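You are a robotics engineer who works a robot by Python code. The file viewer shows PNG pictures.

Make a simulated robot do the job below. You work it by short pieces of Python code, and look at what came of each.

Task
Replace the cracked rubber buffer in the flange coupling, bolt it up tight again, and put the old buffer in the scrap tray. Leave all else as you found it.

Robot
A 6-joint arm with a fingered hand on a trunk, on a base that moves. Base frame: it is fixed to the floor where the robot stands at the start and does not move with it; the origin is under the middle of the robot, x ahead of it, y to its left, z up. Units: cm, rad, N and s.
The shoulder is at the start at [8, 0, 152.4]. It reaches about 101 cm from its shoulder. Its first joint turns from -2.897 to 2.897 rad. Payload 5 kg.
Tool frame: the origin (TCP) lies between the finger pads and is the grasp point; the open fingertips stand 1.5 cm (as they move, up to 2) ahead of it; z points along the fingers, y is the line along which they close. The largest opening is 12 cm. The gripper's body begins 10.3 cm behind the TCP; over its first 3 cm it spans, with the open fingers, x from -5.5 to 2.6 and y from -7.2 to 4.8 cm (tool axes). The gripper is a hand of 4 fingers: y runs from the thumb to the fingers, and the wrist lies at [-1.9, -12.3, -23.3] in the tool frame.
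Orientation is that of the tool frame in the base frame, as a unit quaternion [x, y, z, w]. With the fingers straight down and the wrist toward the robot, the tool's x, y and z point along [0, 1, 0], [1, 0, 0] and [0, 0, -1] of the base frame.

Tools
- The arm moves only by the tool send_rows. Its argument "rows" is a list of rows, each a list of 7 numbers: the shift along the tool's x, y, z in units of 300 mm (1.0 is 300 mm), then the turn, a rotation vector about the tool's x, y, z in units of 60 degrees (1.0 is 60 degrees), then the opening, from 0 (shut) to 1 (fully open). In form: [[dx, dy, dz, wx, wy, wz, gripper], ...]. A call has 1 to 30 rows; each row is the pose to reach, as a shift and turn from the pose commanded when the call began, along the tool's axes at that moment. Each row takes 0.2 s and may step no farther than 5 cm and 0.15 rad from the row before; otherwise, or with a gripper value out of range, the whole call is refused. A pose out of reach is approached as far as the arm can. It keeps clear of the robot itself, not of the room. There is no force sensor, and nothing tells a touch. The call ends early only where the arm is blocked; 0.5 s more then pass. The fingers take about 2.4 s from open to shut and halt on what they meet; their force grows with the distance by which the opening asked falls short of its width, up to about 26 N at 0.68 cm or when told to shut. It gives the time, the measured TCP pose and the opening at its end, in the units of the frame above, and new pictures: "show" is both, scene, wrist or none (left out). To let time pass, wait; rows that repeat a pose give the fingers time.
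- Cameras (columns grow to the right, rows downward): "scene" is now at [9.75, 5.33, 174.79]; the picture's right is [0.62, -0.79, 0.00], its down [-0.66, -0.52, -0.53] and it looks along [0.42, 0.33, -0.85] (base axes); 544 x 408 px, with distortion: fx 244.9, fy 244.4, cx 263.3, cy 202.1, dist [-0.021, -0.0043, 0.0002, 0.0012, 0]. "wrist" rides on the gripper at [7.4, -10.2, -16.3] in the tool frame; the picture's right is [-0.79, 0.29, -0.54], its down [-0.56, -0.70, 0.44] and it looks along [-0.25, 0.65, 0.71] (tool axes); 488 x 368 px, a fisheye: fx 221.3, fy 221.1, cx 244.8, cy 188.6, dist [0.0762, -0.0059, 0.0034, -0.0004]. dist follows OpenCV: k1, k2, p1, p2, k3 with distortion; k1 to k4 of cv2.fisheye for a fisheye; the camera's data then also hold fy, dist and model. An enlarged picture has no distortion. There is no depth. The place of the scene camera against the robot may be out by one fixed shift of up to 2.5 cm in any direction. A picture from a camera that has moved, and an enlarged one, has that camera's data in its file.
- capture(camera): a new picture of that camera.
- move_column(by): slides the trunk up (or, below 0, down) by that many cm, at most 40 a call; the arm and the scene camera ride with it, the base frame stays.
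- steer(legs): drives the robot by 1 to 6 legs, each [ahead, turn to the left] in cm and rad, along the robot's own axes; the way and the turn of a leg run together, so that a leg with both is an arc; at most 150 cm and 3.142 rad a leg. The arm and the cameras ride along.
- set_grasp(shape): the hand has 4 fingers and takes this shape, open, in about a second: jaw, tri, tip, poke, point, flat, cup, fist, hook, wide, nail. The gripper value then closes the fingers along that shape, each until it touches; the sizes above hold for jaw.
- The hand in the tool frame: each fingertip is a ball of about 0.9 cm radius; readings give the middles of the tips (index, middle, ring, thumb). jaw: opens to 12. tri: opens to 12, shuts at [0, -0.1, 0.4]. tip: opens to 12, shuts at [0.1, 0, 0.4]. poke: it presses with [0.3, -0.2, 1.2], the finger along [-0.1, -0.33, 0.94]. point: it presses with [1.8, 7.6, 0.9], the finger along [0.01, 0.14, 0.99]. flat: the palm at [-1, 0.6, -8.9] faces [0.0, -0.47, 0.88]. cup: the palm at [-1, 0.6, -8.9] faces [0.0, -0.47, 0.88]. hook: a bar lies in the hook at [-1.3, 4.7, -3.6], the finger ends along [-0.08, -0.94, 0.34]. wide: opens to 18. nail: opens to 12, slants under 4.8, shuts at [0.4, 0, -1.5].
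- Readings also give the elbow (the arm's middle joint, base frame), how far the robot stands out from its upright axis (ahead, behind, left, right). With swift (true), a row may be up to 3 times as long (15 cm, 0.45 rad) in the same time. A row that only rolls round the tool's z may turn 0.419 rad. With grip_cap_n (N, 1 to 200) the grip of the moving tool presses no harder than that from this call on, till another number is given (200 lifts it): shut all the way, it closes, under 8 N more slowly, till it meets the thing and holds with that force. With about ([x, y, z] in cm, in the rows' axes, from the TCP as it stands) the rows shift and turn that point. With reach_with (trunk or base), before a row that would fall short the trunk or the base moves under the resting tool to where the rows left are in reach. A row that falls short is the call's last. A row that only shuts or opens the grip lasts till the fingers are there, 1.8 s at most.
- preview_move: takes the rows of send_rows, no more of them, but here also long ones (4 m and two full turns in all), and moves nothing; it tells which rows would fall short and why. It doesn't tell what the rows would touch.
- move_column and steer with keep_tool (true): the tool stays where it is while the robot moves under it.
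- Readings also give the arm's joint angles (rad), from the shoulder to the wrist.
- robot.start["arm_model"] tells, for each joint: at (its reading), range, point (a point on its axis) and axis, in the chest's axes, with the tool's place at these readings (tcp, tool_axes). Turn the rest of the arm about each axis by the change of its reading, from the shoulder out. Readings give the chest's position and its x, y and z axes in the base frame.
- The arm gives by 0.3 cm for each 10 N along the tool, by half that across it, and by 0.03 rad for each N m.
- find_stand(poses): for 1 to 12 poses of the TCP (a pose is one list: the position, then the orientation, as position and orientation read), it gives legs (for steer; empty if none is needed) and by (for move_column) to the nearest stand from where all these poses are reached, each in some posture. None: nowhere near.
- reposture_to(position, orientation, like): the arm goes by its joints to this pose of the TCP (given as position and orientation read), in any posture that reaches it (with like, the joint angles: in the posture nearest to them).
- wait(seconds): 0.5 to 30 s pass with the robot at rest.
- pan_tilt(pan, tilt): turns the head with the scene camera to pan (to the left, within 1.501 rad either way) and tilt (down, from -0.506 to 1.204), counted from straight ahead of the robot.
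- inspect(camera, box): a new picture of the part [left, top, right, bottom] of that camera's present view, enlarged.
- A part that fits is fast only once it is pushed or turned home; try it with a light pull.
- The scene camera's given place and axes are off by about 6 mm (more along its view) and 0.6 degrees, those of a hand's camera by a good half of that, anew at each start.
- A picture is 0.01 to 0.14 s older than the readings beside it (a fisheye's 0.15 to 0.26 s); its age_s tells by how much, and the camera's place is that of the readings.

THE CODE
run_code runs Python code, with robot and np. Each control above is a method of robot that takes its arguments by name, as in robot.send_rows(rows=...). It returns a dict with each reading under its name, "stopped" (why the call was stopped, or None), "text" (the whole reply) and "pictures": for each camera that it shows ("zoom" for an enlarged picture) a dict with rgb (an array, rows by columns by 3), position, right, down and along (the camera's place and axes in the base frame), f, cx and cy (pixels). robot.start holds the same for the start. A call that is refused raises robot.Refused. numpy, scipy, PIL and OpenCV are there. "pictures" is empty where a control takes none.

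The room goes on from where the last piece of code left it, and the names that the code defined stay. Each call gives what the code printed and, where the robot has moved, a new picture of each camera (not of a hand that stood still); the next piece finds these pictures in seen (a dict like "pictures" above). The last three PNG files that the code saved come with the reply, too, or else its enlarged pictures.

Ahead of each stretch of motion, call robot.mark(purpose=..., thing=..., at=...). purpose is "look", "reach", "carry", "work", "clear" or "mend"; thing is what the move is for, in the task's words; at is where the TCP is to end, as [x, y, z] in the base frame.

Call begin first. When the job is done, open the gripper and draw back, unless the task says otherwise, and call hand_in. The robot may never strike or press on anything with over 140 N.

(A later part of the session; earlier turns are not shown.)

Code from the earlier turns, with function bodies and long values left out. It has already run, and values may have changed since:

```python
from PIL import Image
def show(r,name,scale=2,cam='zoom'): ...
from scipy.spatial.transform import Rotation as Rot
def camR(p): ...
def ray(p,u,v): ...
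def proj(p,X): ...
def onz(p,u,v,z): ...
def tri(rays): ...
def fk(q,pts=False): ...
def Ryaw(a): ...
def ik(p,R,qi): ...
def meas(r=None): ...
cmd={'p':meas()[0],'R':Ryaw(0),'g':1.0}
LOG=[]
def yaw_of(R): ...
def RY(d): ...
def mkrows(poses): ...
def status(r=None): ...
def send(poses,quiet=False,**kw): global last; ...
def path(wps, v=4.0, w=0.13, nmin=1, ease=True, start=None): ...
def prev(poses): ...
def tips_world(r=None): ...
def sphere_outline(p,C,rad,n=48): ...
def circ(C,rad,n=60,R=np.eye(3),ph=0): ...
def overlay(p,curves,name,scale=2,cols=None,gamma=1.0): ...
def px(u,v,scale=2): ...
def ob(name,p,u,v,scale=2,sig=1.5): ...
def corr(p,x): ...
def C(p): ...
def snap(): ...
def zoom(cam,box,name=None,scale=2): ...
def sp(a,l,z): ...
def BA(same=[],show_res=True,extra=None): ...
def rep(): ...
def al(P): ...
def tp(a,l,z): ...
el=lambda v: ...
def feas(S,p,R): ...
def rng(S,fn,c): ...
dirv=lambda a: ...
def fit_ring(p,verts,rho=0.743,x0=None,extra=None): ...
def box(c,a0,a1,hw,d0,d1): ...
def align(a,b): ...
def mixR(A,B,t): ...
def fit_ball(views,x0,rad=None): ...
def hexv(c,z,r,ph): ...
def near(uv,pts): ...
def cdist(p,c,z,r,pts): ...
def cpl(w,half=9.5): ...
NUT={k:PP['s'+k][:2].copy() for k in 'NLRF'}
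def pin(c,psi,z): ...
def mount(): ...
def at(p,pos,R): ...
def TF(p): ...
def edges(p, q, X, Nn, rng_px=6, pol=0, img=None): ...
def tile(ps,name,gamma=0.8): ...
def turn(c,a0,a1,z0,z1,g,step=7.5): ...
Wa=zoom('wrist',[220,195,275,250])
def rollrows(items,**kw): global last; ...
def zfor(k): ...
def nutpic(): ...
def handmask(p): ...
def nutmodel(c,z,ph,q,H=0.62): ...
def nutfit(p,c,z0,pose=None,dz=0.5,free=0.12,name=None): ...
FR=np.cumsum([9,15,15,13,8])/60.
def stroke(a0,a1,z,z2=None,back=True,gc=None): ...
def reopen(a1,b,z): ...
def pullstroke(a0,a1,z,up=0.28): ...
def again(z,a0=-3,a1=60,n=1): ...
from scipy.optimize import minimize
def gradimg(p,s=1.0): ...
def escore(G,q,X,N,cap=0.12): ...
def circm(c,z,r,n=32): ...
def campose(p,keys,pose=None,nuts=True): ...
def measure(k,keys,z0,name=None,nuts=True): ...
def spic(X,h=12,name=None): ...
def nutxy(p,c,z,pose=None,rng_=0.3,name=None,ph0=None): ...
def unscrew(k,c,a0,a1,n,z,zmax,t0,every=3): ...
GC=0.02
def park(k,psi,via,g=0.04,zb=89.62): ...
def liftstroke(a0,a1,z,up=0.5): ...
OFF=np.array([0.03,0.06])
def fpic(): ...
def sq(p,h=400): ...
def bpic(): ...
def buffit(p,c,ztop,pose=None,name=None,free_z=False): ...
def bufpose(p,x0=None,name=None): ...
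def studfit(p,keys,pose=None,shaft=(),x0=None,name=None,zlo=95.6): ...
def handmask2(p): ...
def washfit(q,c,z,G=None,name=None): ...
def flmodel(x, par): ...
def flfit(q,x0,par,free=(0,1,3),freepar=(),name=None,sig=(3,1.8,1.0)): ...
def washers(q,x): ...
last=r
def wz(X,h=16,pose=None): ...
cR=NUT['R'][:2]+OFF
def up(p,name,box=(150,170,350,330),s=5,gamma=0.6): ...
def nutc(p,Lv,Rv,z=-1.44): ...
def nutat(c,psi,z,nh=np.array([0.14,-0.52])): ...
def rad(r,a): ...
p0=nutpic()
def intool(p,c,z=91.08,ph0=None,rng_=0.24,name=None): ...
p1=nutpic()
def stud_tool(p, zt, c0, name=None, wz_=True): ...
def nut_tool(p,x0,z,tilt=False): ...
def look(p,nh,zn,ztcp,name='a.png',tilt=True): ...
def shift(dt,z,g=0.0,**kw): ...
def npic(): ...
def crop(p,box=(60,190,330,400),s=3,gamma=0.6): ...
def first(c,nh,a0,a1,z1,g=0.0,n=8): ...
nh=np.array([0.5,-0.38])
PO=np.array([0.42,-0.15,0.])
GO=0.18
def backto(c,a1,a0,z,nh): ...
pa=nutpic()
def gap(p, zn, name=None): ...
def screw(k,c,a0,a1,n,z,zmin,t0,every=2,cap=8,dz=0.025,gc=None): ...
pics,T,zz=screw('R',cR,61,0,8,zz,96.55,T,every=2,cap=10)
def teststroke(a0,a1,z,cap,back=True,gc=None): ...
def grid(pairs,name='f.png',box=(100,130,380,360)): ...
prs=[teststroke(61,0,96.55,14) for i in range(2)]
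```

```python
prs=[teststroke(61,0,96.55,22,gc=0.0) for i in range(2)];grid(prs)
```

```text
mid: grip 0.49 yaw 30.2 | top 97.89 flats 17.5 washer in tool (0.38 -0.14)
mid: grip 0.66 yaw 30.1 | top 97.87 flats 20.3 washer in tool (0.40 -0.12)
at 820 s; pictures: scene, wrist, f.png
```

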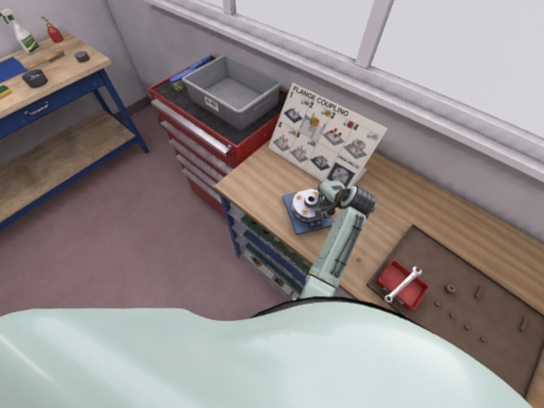

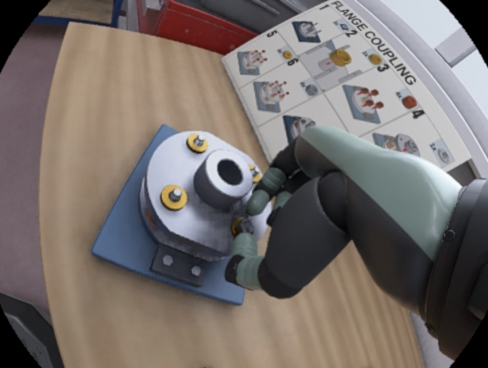

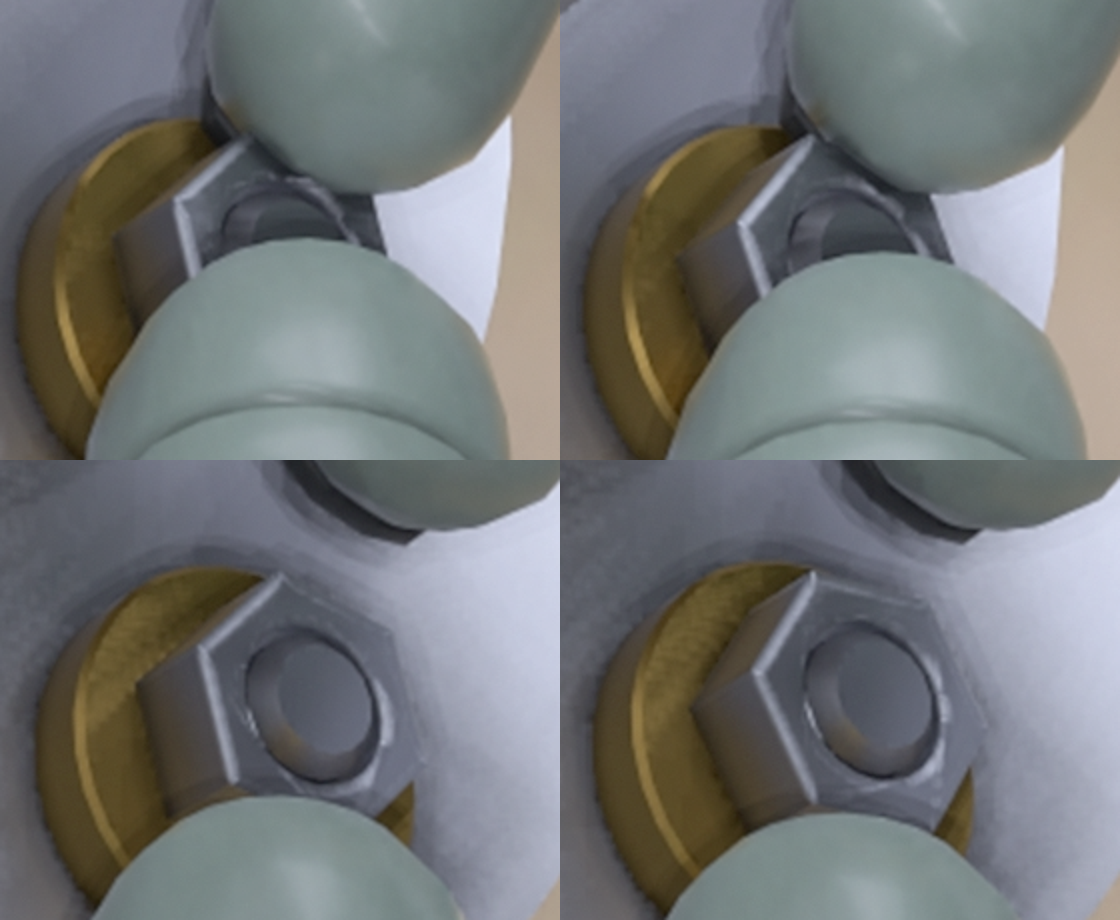

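```python
def flats(p,c0=None):
    # flat normal from the two well lit top edges, with the nut held to the washer's place
    best=None
    cw=(cmd['p']+cmd['R']@PO)[:2];q=at(p,cmd['p'],cmd['R']);G=gradimg(p,1.3)
    def f(x):
        X,N=nutmodel(x[:2],97.85,x[2],q);k=((N-X)[:,:2]@(cmd['R'][:2,0])>-0.02)|(np.arange(len(X))>=len(X)-24)
        return -escore(G,q,X[k],N[k],0.08)
    c=sorted(((f(np.r_[cw+[a,b],ph]),a,b,ph) for a in np.arange(-.2,.21,.04) for b in np.arange(-.2,.21,.04) for ph in range(0,60,4)))[:4]
    r=min((minimize(f,np.r_[cw+[a,b],ph],method='Nelder-Mead',options=dict(initial_simplex=np.r_[cw+[a,b],ph]+np.r_[np.zeros((1,3)),np.diag([.02,.02,2])],xatol=0.003,fatol=1e-3)) for _,a,b,ph in c),key=lambda s:s.fun)
    return round(float((r.x[2]+30)%60),1)
print([flats(b) for a,b in prs])
prs=prs[-1:]+[teststroke(61,0,96.55,200,gc=0.0)];grid(prs);print([flats(b) for a,b in prs])
```

```text
[11.2, 21.3]
mid: grip 0.56 yaw 30.2 | top 97.88 flats 20.8 washer in tool (0.41 -0.14)
[21.3, 21.1]
at 825 s; pictures: scene, wrist, f.png
```

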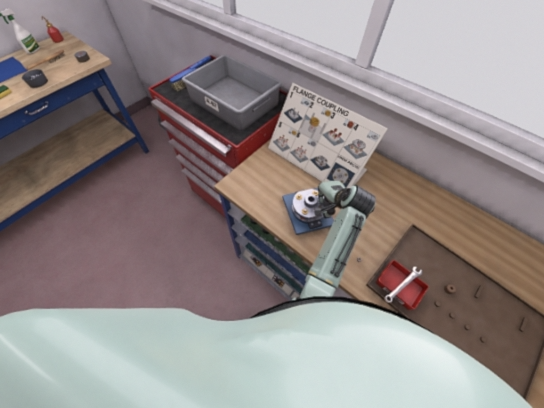

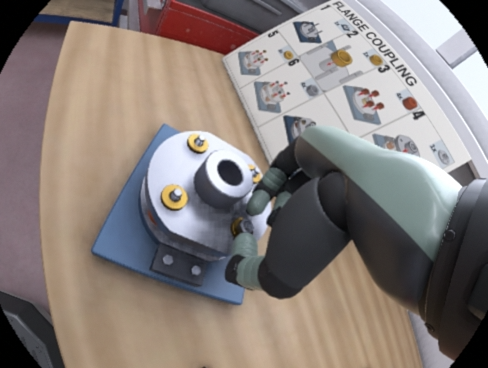

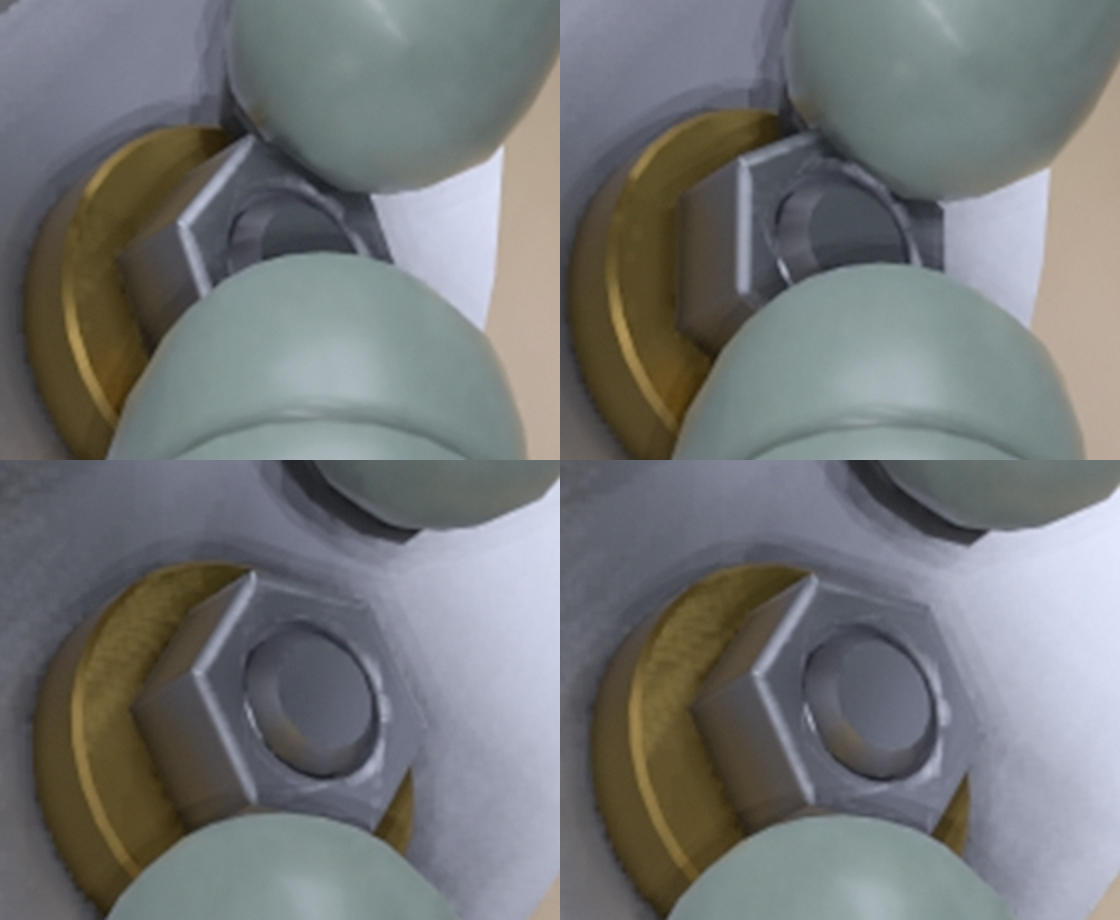

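```python
pv=[(k,v['rgb'].shape,v.get('cam'),round(v['f']),np.round(v['position'],1)) for k,v in list(globals().items()) if isinstance(v,dict) and 'rgb' in v]
for a in pv: print(a)
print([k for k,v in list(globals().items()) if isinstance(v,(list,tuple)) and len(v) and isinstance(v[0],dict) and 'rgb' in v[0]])
for L in LOG:
    if 130<L['time_s']<200: print(L['time_s'],L['position'],round(yaw_of(Rot.from_quat(L['orientation']).as_matrix()),1),L['grip_width'],L['shape'])
```

```text
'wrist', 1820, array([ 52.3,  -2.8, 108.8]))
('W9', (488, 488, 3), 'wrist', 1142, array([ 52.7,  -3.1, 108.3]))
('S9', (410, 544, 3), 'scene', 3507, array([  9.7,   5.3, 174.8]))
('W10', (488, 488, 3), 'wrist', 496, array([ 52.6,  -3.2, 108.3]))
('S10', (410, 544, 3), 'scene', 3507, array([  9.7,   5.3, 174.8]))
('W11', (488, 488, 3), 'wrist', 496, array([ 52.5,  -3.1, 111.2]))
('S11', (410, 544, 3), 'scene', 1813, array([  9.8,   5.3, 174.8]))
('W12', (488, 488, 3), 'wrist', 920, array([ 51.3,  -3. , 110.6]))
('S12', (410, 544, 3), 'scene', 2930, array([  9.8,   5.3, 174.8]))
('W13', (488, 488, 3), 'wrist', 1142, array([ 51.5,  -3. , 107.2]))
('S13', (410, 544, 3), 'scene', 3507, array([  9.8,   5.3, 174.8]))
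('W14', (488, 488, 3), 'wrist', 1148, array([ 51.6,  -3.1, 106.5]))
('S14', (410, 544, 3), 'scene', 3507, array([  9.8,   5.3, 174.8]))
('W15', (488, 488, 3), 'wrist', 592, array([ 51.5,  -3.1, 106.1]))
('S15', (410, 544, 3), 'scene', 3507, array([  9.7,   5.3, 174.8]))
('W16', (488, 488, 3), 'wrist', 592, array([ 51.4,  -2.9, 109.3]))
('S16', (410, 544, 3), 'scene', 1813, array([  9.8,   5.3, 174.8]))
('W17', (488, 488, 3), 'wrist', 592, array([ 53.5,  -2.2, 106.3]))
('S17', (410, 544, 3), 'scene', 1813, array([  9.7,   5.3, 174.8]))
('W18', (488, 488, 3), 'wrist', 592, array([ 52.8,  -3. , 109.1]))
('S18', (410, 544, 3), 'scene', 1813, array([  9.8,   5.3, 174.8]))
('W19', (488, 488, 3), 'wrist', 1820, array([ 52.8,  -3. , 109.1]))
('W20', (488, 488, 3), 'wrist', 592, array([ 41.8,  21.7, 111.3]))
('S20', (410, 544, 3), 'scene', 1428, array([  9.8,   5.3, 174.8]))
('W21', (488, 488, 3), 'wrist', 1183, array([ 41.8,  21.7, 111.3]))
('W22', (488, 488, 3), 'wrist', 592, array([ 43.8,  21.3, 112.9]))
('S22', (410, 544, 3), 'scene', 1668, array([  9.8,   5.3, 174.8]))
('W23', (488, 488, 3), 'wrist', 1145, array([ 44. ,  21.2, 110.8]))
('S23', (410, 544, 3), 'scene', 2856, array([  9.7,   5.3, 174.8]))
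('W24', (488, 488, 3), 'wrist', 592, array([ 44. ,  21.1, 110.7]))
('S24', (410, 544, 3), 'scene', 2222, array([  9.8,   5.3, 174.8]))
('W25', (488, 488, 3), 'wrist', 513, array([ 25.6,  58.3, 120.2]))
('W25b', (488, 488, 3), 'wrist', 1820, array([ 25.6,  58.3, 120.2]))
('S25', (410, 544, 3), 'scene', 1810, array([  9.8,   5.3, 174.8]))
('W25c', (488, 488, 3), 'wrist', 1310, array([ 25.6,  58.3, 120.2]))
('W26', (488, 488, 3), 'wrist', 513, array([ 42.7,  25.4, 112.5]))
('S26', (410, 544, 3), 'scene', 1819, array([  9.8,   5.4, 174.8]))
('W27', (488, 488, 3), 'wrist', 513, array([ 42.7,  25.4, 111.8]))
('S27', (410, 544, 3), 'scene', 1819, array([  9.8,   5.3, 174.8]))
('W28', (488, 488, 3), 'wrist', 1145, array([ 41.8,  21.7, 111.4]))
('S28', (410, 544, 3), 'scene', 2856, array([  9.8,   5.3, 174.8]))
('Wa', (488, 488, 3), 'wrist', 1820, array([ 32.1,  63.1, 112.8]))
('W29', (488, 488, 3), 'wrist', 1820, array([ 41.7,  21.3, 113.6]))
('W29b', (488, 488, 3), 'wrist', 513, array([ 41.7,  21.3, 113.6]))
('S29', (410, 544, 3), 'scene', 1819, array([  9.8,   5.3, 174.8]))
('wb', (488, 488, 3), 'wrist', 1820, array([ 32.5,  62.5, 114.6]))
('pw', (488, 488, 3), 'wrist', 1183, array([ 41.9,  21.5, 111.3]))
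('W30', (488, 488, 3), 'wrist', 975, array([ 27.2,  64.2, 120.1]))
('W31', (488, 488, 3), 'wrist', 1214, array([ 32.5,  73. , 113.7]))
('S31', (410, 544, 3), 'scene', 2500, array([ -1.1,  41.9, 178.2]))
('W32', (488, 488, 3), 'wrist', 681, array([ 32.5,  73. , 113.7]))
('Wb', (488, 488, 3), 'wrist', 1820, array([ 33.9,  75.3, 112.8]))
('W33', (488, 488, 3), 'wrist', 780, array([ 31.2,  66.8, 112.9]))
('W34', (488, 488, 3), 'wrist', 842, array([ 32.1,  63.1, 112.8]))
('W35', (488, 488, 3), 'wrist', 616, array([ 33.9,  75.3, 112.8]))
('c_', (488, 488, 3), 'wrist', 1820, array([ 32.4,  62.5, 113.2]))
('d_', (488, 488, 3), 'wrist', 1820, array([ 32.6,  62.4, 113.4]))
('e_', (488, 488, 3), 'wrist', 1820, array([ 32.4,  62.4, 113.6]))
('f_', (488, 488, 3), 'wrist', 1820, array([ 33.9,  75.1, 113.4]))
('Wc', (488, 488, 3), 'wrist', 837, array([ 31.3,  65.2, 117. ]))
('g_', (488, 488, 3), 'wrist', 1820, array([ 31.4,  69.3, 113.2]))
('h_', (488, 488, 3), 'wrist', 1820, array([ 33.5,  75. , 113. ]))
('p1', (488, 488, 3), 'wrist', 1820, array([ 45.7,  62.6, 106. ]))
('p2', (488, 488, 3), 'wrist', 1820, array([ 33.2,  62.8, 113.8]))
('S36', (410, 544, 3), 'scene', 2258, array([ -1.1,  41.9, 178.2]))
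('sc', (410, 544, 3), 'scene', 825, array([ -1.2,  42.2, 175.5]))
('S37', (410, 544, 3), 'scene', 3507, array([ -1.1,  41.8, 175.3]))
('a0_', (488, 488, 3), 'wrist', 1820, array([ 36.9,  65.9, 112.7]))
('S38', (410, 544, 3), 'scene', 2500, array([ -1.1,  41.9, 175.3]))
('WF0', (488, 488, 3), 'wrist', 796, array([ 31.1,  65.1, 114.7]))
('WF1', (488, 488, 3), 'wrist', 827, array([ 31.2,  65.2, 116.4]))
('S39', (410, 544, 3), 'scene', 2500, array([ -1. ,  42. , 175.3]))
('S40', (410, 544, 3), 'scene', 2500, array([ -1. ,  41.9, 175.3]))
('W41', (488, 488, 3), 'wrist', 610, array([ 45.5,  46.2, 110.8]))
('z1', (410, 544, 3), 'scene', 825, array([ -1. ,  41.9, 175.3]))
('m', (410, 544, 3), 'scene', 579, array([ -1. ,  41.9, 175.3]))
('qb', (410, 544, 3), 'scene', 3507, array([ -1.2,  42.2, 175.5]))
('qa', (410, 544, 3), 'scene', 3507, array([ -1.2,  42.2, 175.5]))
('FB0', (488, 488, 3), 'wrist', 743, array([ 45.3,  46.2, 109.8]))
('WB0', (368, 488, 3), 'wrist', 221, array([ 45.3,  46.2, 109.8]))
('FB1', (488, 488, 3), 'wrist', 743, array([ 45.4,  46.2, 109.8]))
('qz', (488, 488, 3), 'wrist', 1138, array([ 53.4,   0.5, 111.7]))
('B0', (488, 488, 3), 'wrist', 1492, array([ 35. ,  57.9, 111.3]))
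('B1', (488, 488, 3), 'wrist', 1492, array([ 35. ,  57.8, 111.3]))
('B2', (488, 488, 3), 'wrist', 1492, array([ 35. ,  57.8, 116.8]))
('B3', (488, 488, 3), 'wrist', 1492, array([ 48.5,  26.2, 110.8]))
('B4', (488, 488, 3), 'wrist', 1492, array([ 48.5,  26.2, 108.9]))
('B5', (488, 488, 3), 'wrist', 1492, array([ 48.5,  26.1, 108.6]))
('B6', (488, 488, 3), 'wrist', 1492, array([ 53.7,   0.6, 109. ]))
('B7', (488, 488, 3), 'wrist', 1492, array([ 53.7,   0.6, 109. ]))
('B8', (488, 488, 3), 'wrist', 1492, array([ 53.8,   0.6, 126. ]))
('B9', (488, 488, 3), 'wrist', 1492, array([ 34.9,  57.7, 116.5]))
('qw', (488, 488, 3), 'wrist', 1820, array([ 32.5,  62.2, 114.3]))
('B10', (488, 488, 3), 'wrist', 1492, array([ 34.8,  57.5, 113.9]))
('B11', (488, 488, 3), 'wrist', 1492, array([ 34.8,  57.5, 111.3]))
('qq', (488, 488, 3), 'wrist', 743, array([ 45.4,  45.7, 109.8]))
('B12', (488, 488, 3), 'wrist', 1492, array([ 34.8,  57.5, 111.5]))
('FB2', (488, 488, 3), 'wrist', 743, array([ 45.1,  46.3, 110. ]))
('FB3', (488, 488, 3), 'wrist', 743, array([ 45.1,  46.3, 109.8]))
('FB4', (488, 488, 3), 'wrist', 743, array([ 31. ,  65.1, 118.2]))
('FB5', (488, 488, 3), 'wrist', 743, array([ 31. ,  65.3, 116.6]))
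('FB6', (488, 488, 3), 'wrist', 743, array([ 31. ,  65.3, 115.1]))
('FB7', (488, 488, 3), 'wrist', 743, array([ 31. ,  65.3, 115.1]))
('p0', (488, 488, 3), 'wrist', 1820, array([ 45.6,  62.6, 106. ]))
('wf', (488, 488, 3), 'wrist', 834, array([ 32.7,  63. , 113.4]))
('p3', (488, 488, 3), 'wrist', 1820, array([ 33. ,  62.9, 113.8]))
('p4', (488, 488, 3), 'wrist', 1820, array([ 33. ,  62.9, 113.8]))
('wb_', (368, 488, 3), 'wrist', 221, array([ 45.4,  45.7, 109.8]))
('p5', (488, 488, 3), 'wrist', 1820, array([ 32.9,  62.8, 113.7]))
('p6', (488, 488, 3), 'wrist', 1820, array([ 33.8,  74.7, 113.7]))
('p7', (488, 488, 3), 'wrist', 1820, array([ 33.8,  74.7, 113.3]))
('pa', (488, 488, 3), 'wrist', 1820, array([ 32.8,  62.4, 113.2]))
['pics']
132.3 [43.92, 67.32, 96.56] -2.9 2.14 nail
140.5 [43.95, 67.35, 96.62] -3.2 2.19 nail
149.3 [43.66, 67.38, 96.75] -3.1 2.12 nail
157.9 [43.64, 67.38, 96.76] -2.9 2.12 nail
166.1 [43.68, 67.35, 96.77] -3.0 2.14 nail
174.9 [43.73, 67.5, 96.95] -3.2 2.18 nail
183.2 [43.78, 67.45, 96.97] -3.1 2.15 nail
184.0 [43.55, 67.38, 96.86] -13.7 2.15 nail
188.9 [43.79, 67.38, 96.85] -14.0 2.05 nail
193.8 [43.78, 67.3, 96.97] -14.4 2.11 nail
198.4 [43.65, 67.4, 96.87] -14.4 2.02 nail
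at 825 s; pictures: none, as the robot has not moved
```

```python
pe=prs[-1][1]
Image.fromarray(np.hstack([crop(Wa,(60,100,400,400),2,0.75),crop(pe,(60,100,400,400),2,0.75)])).save('f.png')
for L in LOG:
    if 85<L['time_s']<133: print(L['time_s'],L['position'],round(yaw_of(Rot.from_quat(L['orientation']).as_matrix()),1),L['grip_width'],L['shape'])
```

```text
92.0 [43.89, 67.33, 97.42] 9.7 2.59 nail
92.7 [43.81, 67.52, 97.61] 9.7 2.02 nail
93.5 [43.87, 67.36, 96.59] 9.7 2.17 nail
94.8 [43.97, 67.34, 96.63] 9.7 0.66 nail
96.5 [44.0, 67.55, 96.59] 39.7 0.52 nail
98.5 [43.9, 67.41, 96.5] 56.9 2.2 nail
100.6 [43.83, 67.31, 96.53] -3.2 2.2 nail
109.7 [43.81, 67.35, 96.53] -3.1 2.18 nail
122.9 [43.79, 67.47, 96.62] -3.2 2.17 nail
132.3 [43.92, 67.32, 96.56] -2.9 2.14 nail
at 825 s; pictures: f.png
```

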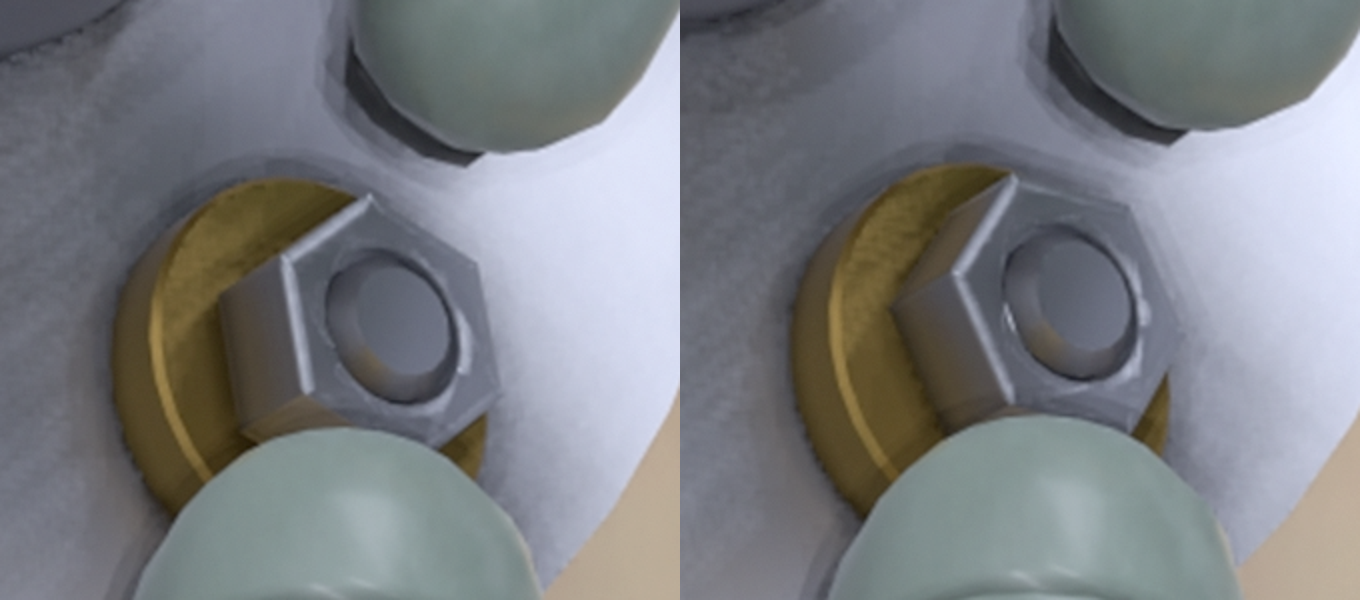

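```python
ZN=90.88;NH=np.array([0.41,-0.18])
NB={'L':(np.array([41.57,54.3]),54.8),'N':(np.array([38.61,48.88]),97.9),'F':(np.array([43.65,46.08]),124.5)}
def fetch(k,via,psi=None):
    c,ph=NB[k];psi=ph if psi is None else psi
    robot.mark(purpose='reach',thing='nut',at=[float(v) for v in nutat(c,psi,89.6,NH)])
    P=path(via+[(nutat(c+[0,1.0],psi,94,NH),psi,0.22),(nutat(c,psi,90.9,NH),psi,0.22)],v=3.2)+[(nutat(c,psi,90.3,NH),RY(psi),0.22)]
    send(P);p=nutpic();return intool(p,c,z=ZN,rng_=0.36,name='b.png')[0]
c=fetch('L',[((*cmd['p'][:2],98.0),61,0.2),((43.5,63,98.3),59,0.22)])
```

```text
t 826.7 pos [41.91 54.17 90.38] yaw 54.62 z-axis [ 0.  0. -1.] err [-0.099 -0.041  0.08 ] grip 2.61 stopped None
nut (array([41.352, 54.424]), 54.4, 4.75) in tool [ 0.66  -0.204]
at 827 s; pictures: scene, wrist, b.png
```

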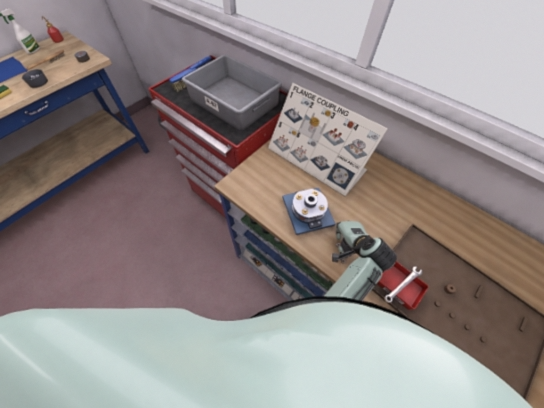

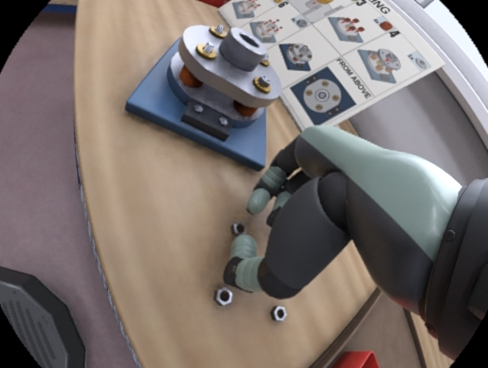

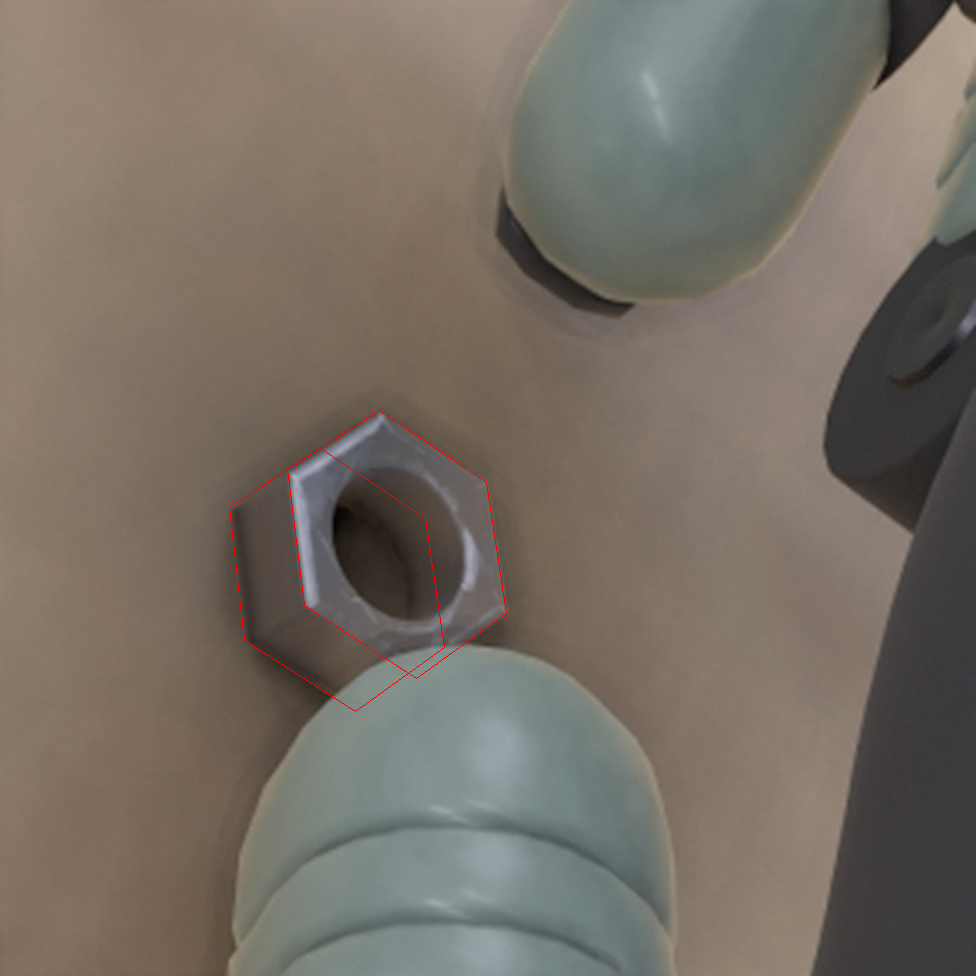

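```python
def pinch(c):
    global p0,p1
    psi=yaw_of(cmd['R']);send([(nutat(c,psi,z,NH),RY(psi),0.22) for z in(89.9,89.6)]);p0=nutpic();cc,t=intool(p0,c,z=ZN)
    if abs(t[0]-NH[0])>0.15 or abs(t[1]-NH[1])>0.25: print('not centred');return False
    send([(cmd['p'],cmd['R'],0.0)],grip_cap_n=5);p1=nutpic();print(last['fingertips'][0],last['fingertips'][3])
    x,_=nut_tool(p1,t+[0,-0.15],-1.28,False);print('in hand',x[:3]);Image.fromarray(np.hstack([crop(p0,(100,150,380,380),2),crop(p1,(100,150,380,380),2)])).save('f.png');return x[:2]
nh=pinch(c)
```

```text
t 827.5 pos [41.69 54.41 89.73] yaw 54.62 z-axis [ 0.  0. -1.] err [-0.101  0.075  0.13 ] grip 2.61 stopped None
nut (array([41.389, 54.287]), 54.6, 4.81) in tool [ 0.301 -0.271]
t 829.2 pos [41.7  54.41 89.78] yaw 54.62 z-axis [ 0.  0. -1.] err [-0.091  0.075  0.18 ] grip 0.61 stopped None
[0.6, 1.01, -1.41] [0.38, -1.59, -1.66]
in hand [ 0.352 -0.322 -5.591]
at 829 s; pictures: scene, wrist, f.png
```

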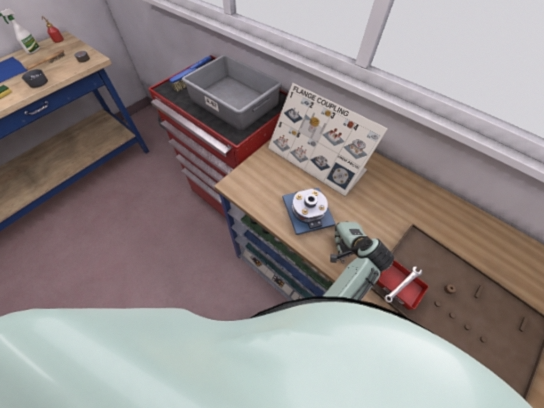

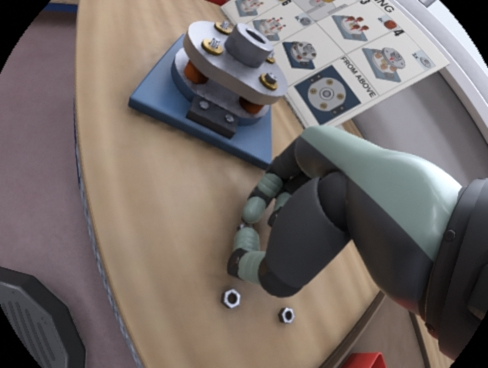

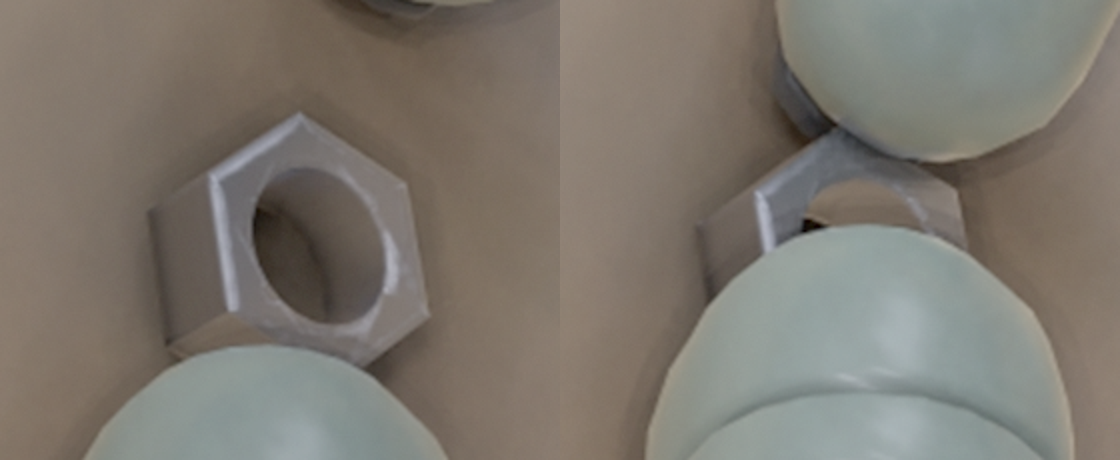

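```python
def bring(k,psi,nh,via,zh=97.85):
    c=NUT[k][:2]+OFF;robot.mark(purpose='carry',thing='nut',at=[float(v) for v in nutat(c,psi,97.2,nh)])
    x0=cmd['p'][:2];P=[(np.r_[x0,z],cmd['R'],0.0) for z in(90.2,91.0,91.8)]
    P+=path(via+[(nutat(c,psi,99.6,nh),psi,0),(nutat(c,psi,98.5,nh),psi,0)],v=2.8,start=P[-1])+[(nutat(c,psi,z,nh),RY(psi),0.) for z in(98.1,zh)]
    send(P,grip_cap_n=5);p=nutpic();print(last['fingertips'][0],last['fingertips'][3]);return p
nh=np.array([0.33,-0.36])
p2=bring('L',60,nh,[((41,57,96),56,0),((39.3,65,100.2),58,0),((39.0,73,100.6),60,0)])
sv,x=look(p2,nh,-1.17,97.85,tilt=False,name='b.png')
Image.fromarray(np.hstack([crop(p1),crop(p2)])).save('a.png')
```

```text
t 833.1 pos [40.39 76.44 97.95] yaw 59.62 z-axis [-0.006  0.002 -1.   ] err [ 0.082 -0.025  0.1  ] grip 0.61 stopped None
[0.41, 0.96, -1.38] [0.27, -1.71, -1.67]
washer [ 0.405 -0.387] stud [ 0.422 -0.333] nut [ 0.287 -0.335] ang 1.4 tilt [0. 0.] stud-nut [0.135 0.002]
at 833 s; pictures: scene, wrist, b.png, a.png
```

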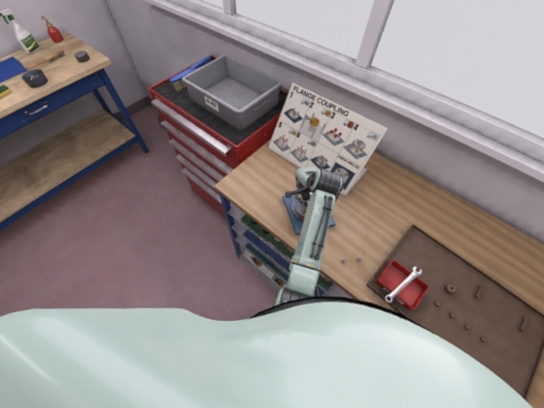

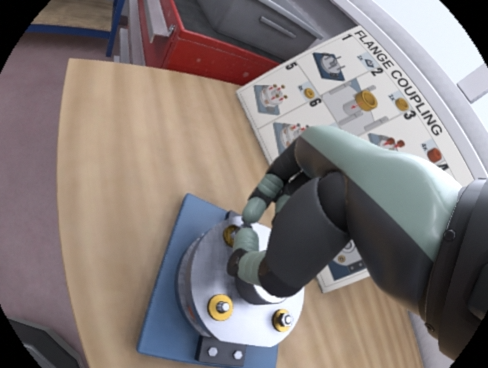

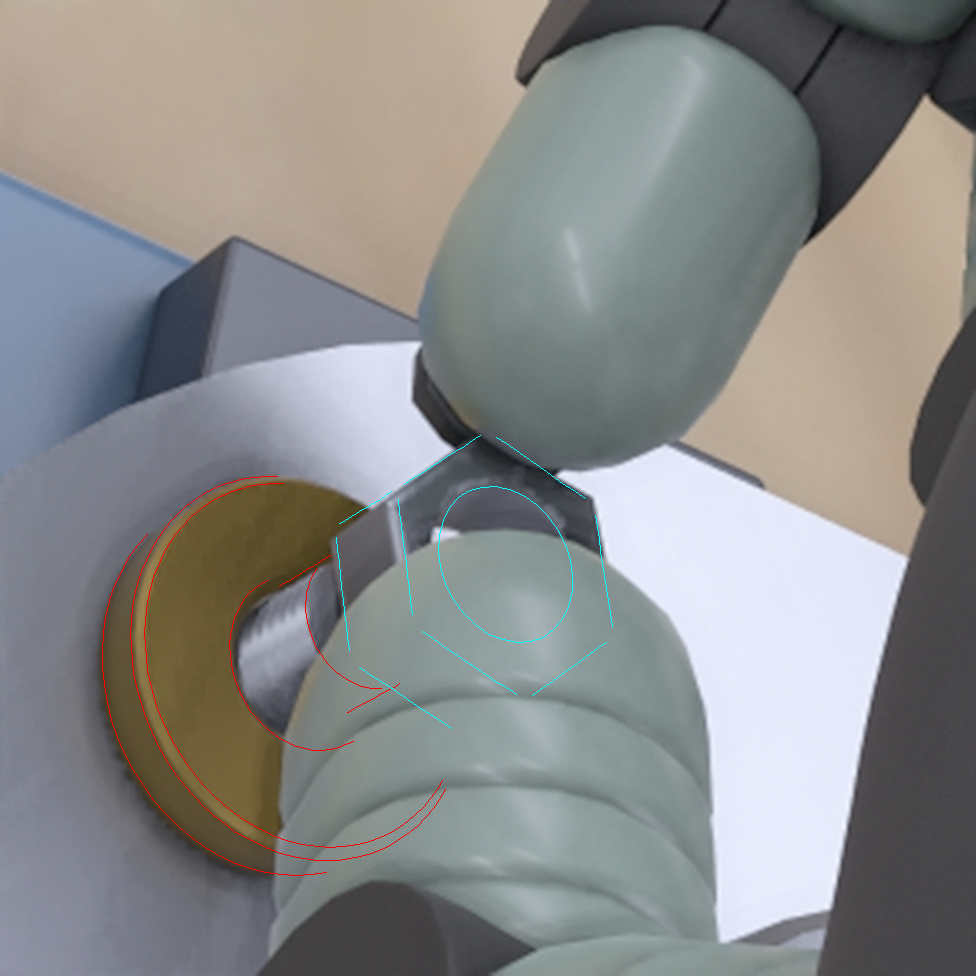

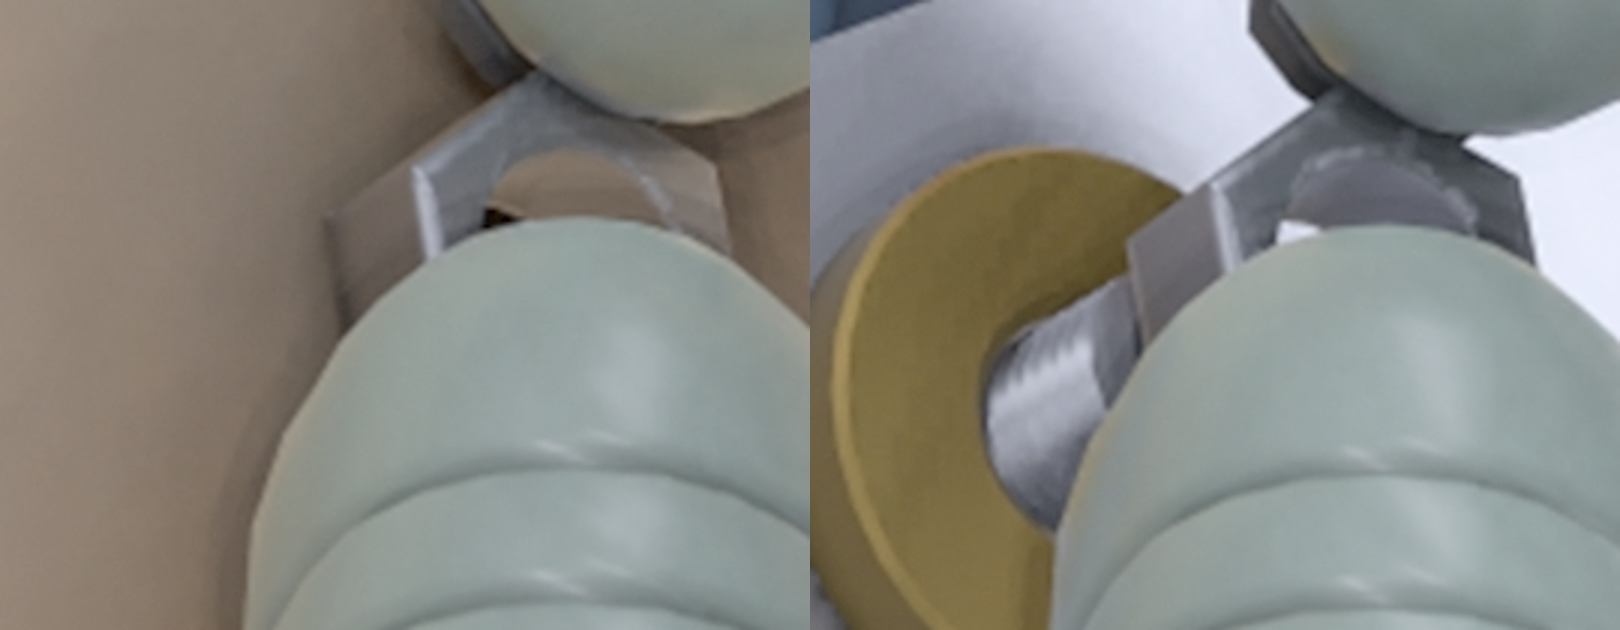

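```python
shift([0.16,0.0],97.58);p3=nutpic();sv,x=look(p3,nh,-1.17,97.58,tilt=False,name='b.png')
Image.fromarray(np.hstack([crop(p2),crop(p3)])).save('a.png')
```

```text
t 833.9 pos [40.29 76.42 97.53] yaw 59.62 z-axis [-0.006  0.002 -1.   ] err [ 0.121 -0.125 -0.05 ] grip 0.61 stopped None
washer [ 0.296 -0.376] stud [ 0.41  -0.483] nut [ 0.306 -0.336] ang -1.5 tilt [0. 0.] stud-nut [ 0.104 -0.146]
at 834 s; pictures: scene, wrist, b.png, a.png
```

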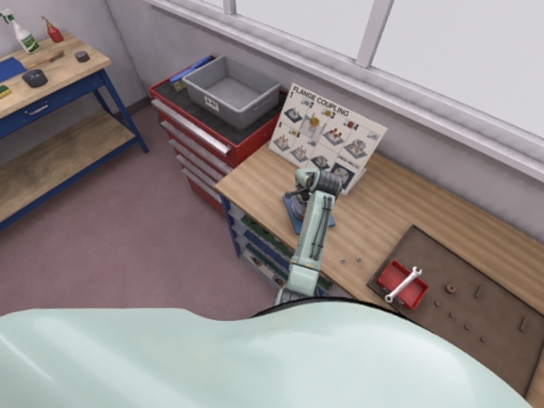

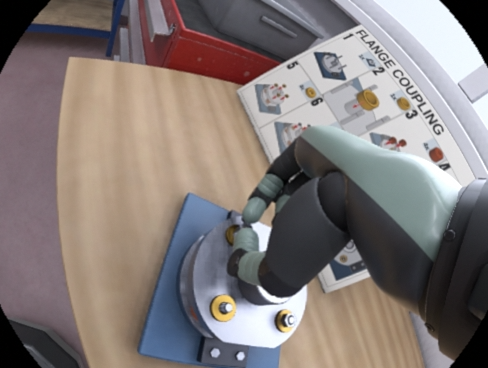

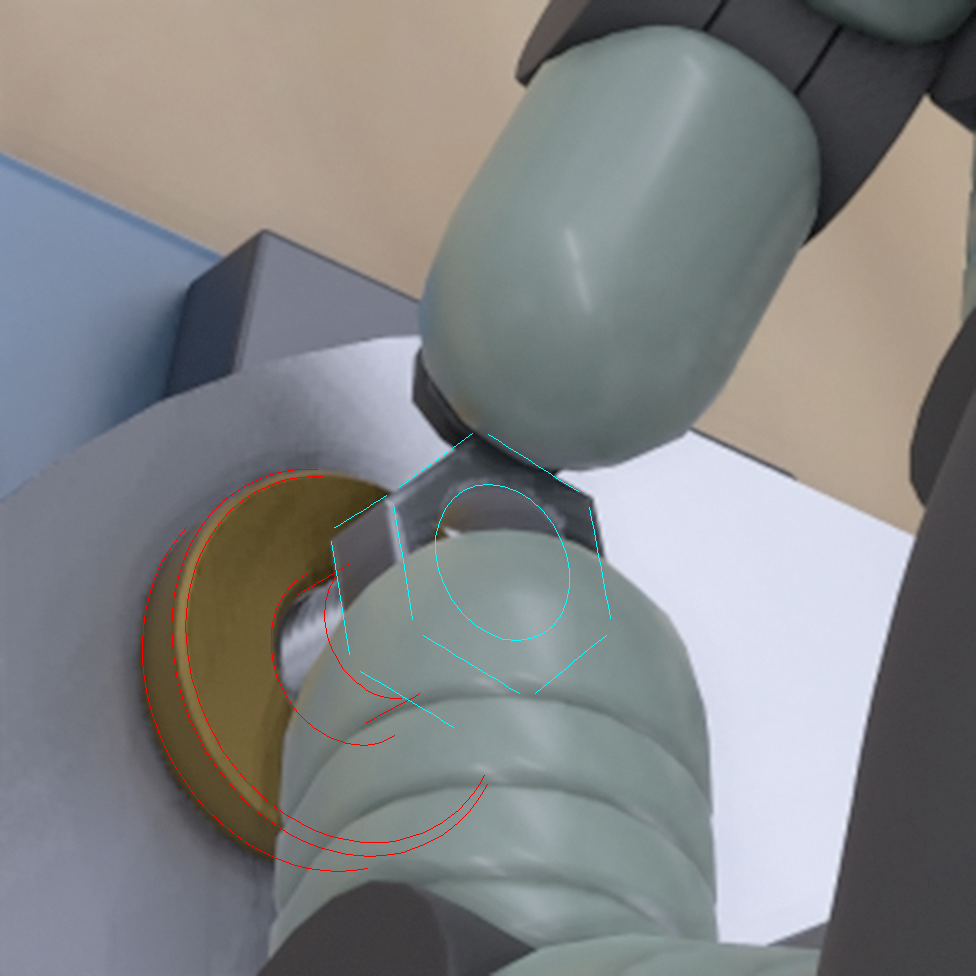

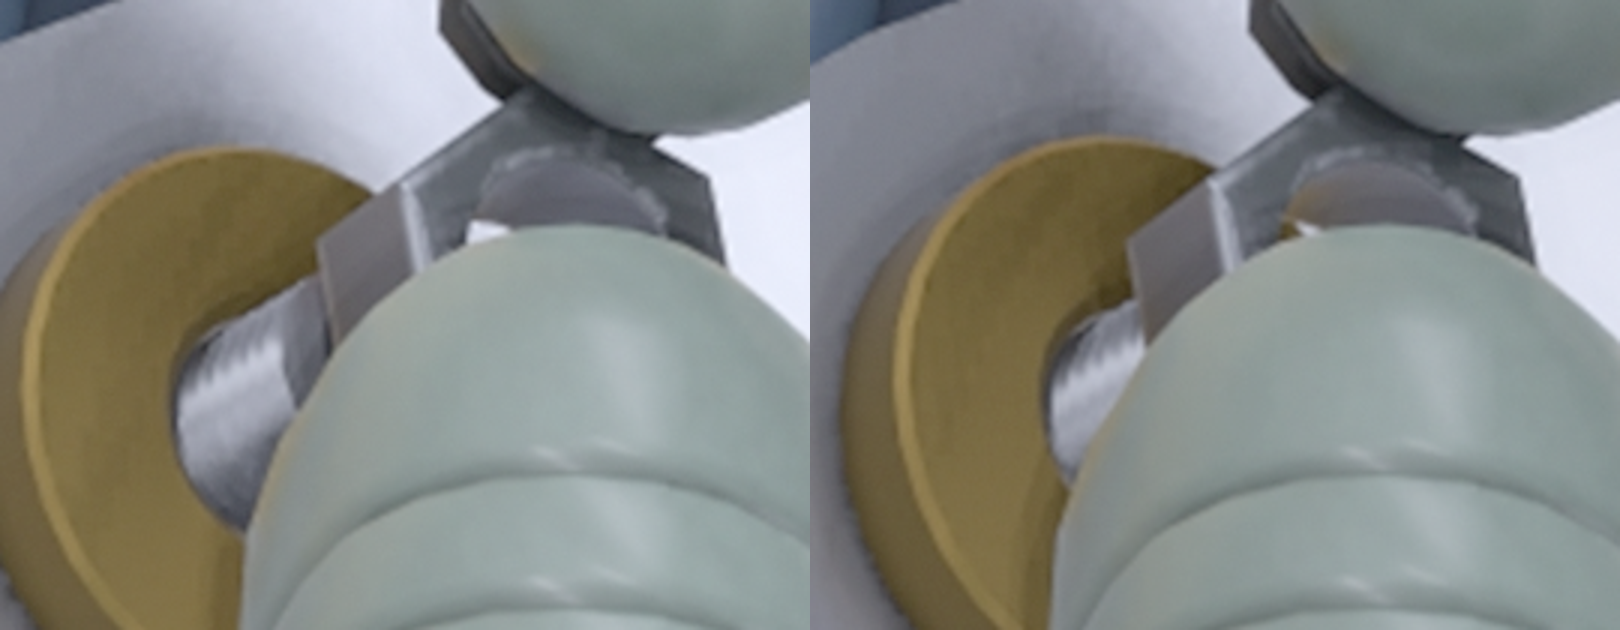

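```python
shift([0.0,0.0],97.25);p4=nutpic();sv,x=look(p4,nh,-1.15,97.25,tilt=False,name='b.png')
Image.fromarray(np.hstack([crop(p3),crop(p4)])).save('a.png')
```

```text
t 834.4 pos [40.19 76.51 97.3 ] yaw 59.62 z-axis [-0.006  0.002 -1.   ] err [ 0.021 -0.035  0.05 ] grip 0.62 stopped None
washer [ 0.356 -0.511] stud [ 0.297 -0.375] nut [ 0.364 -0.329] ang -6.9 tilt [0. 0.] stud-nut [-0.067 -0.046]
at 834 s; pictures: scene, wrist, b.png, a.png
```

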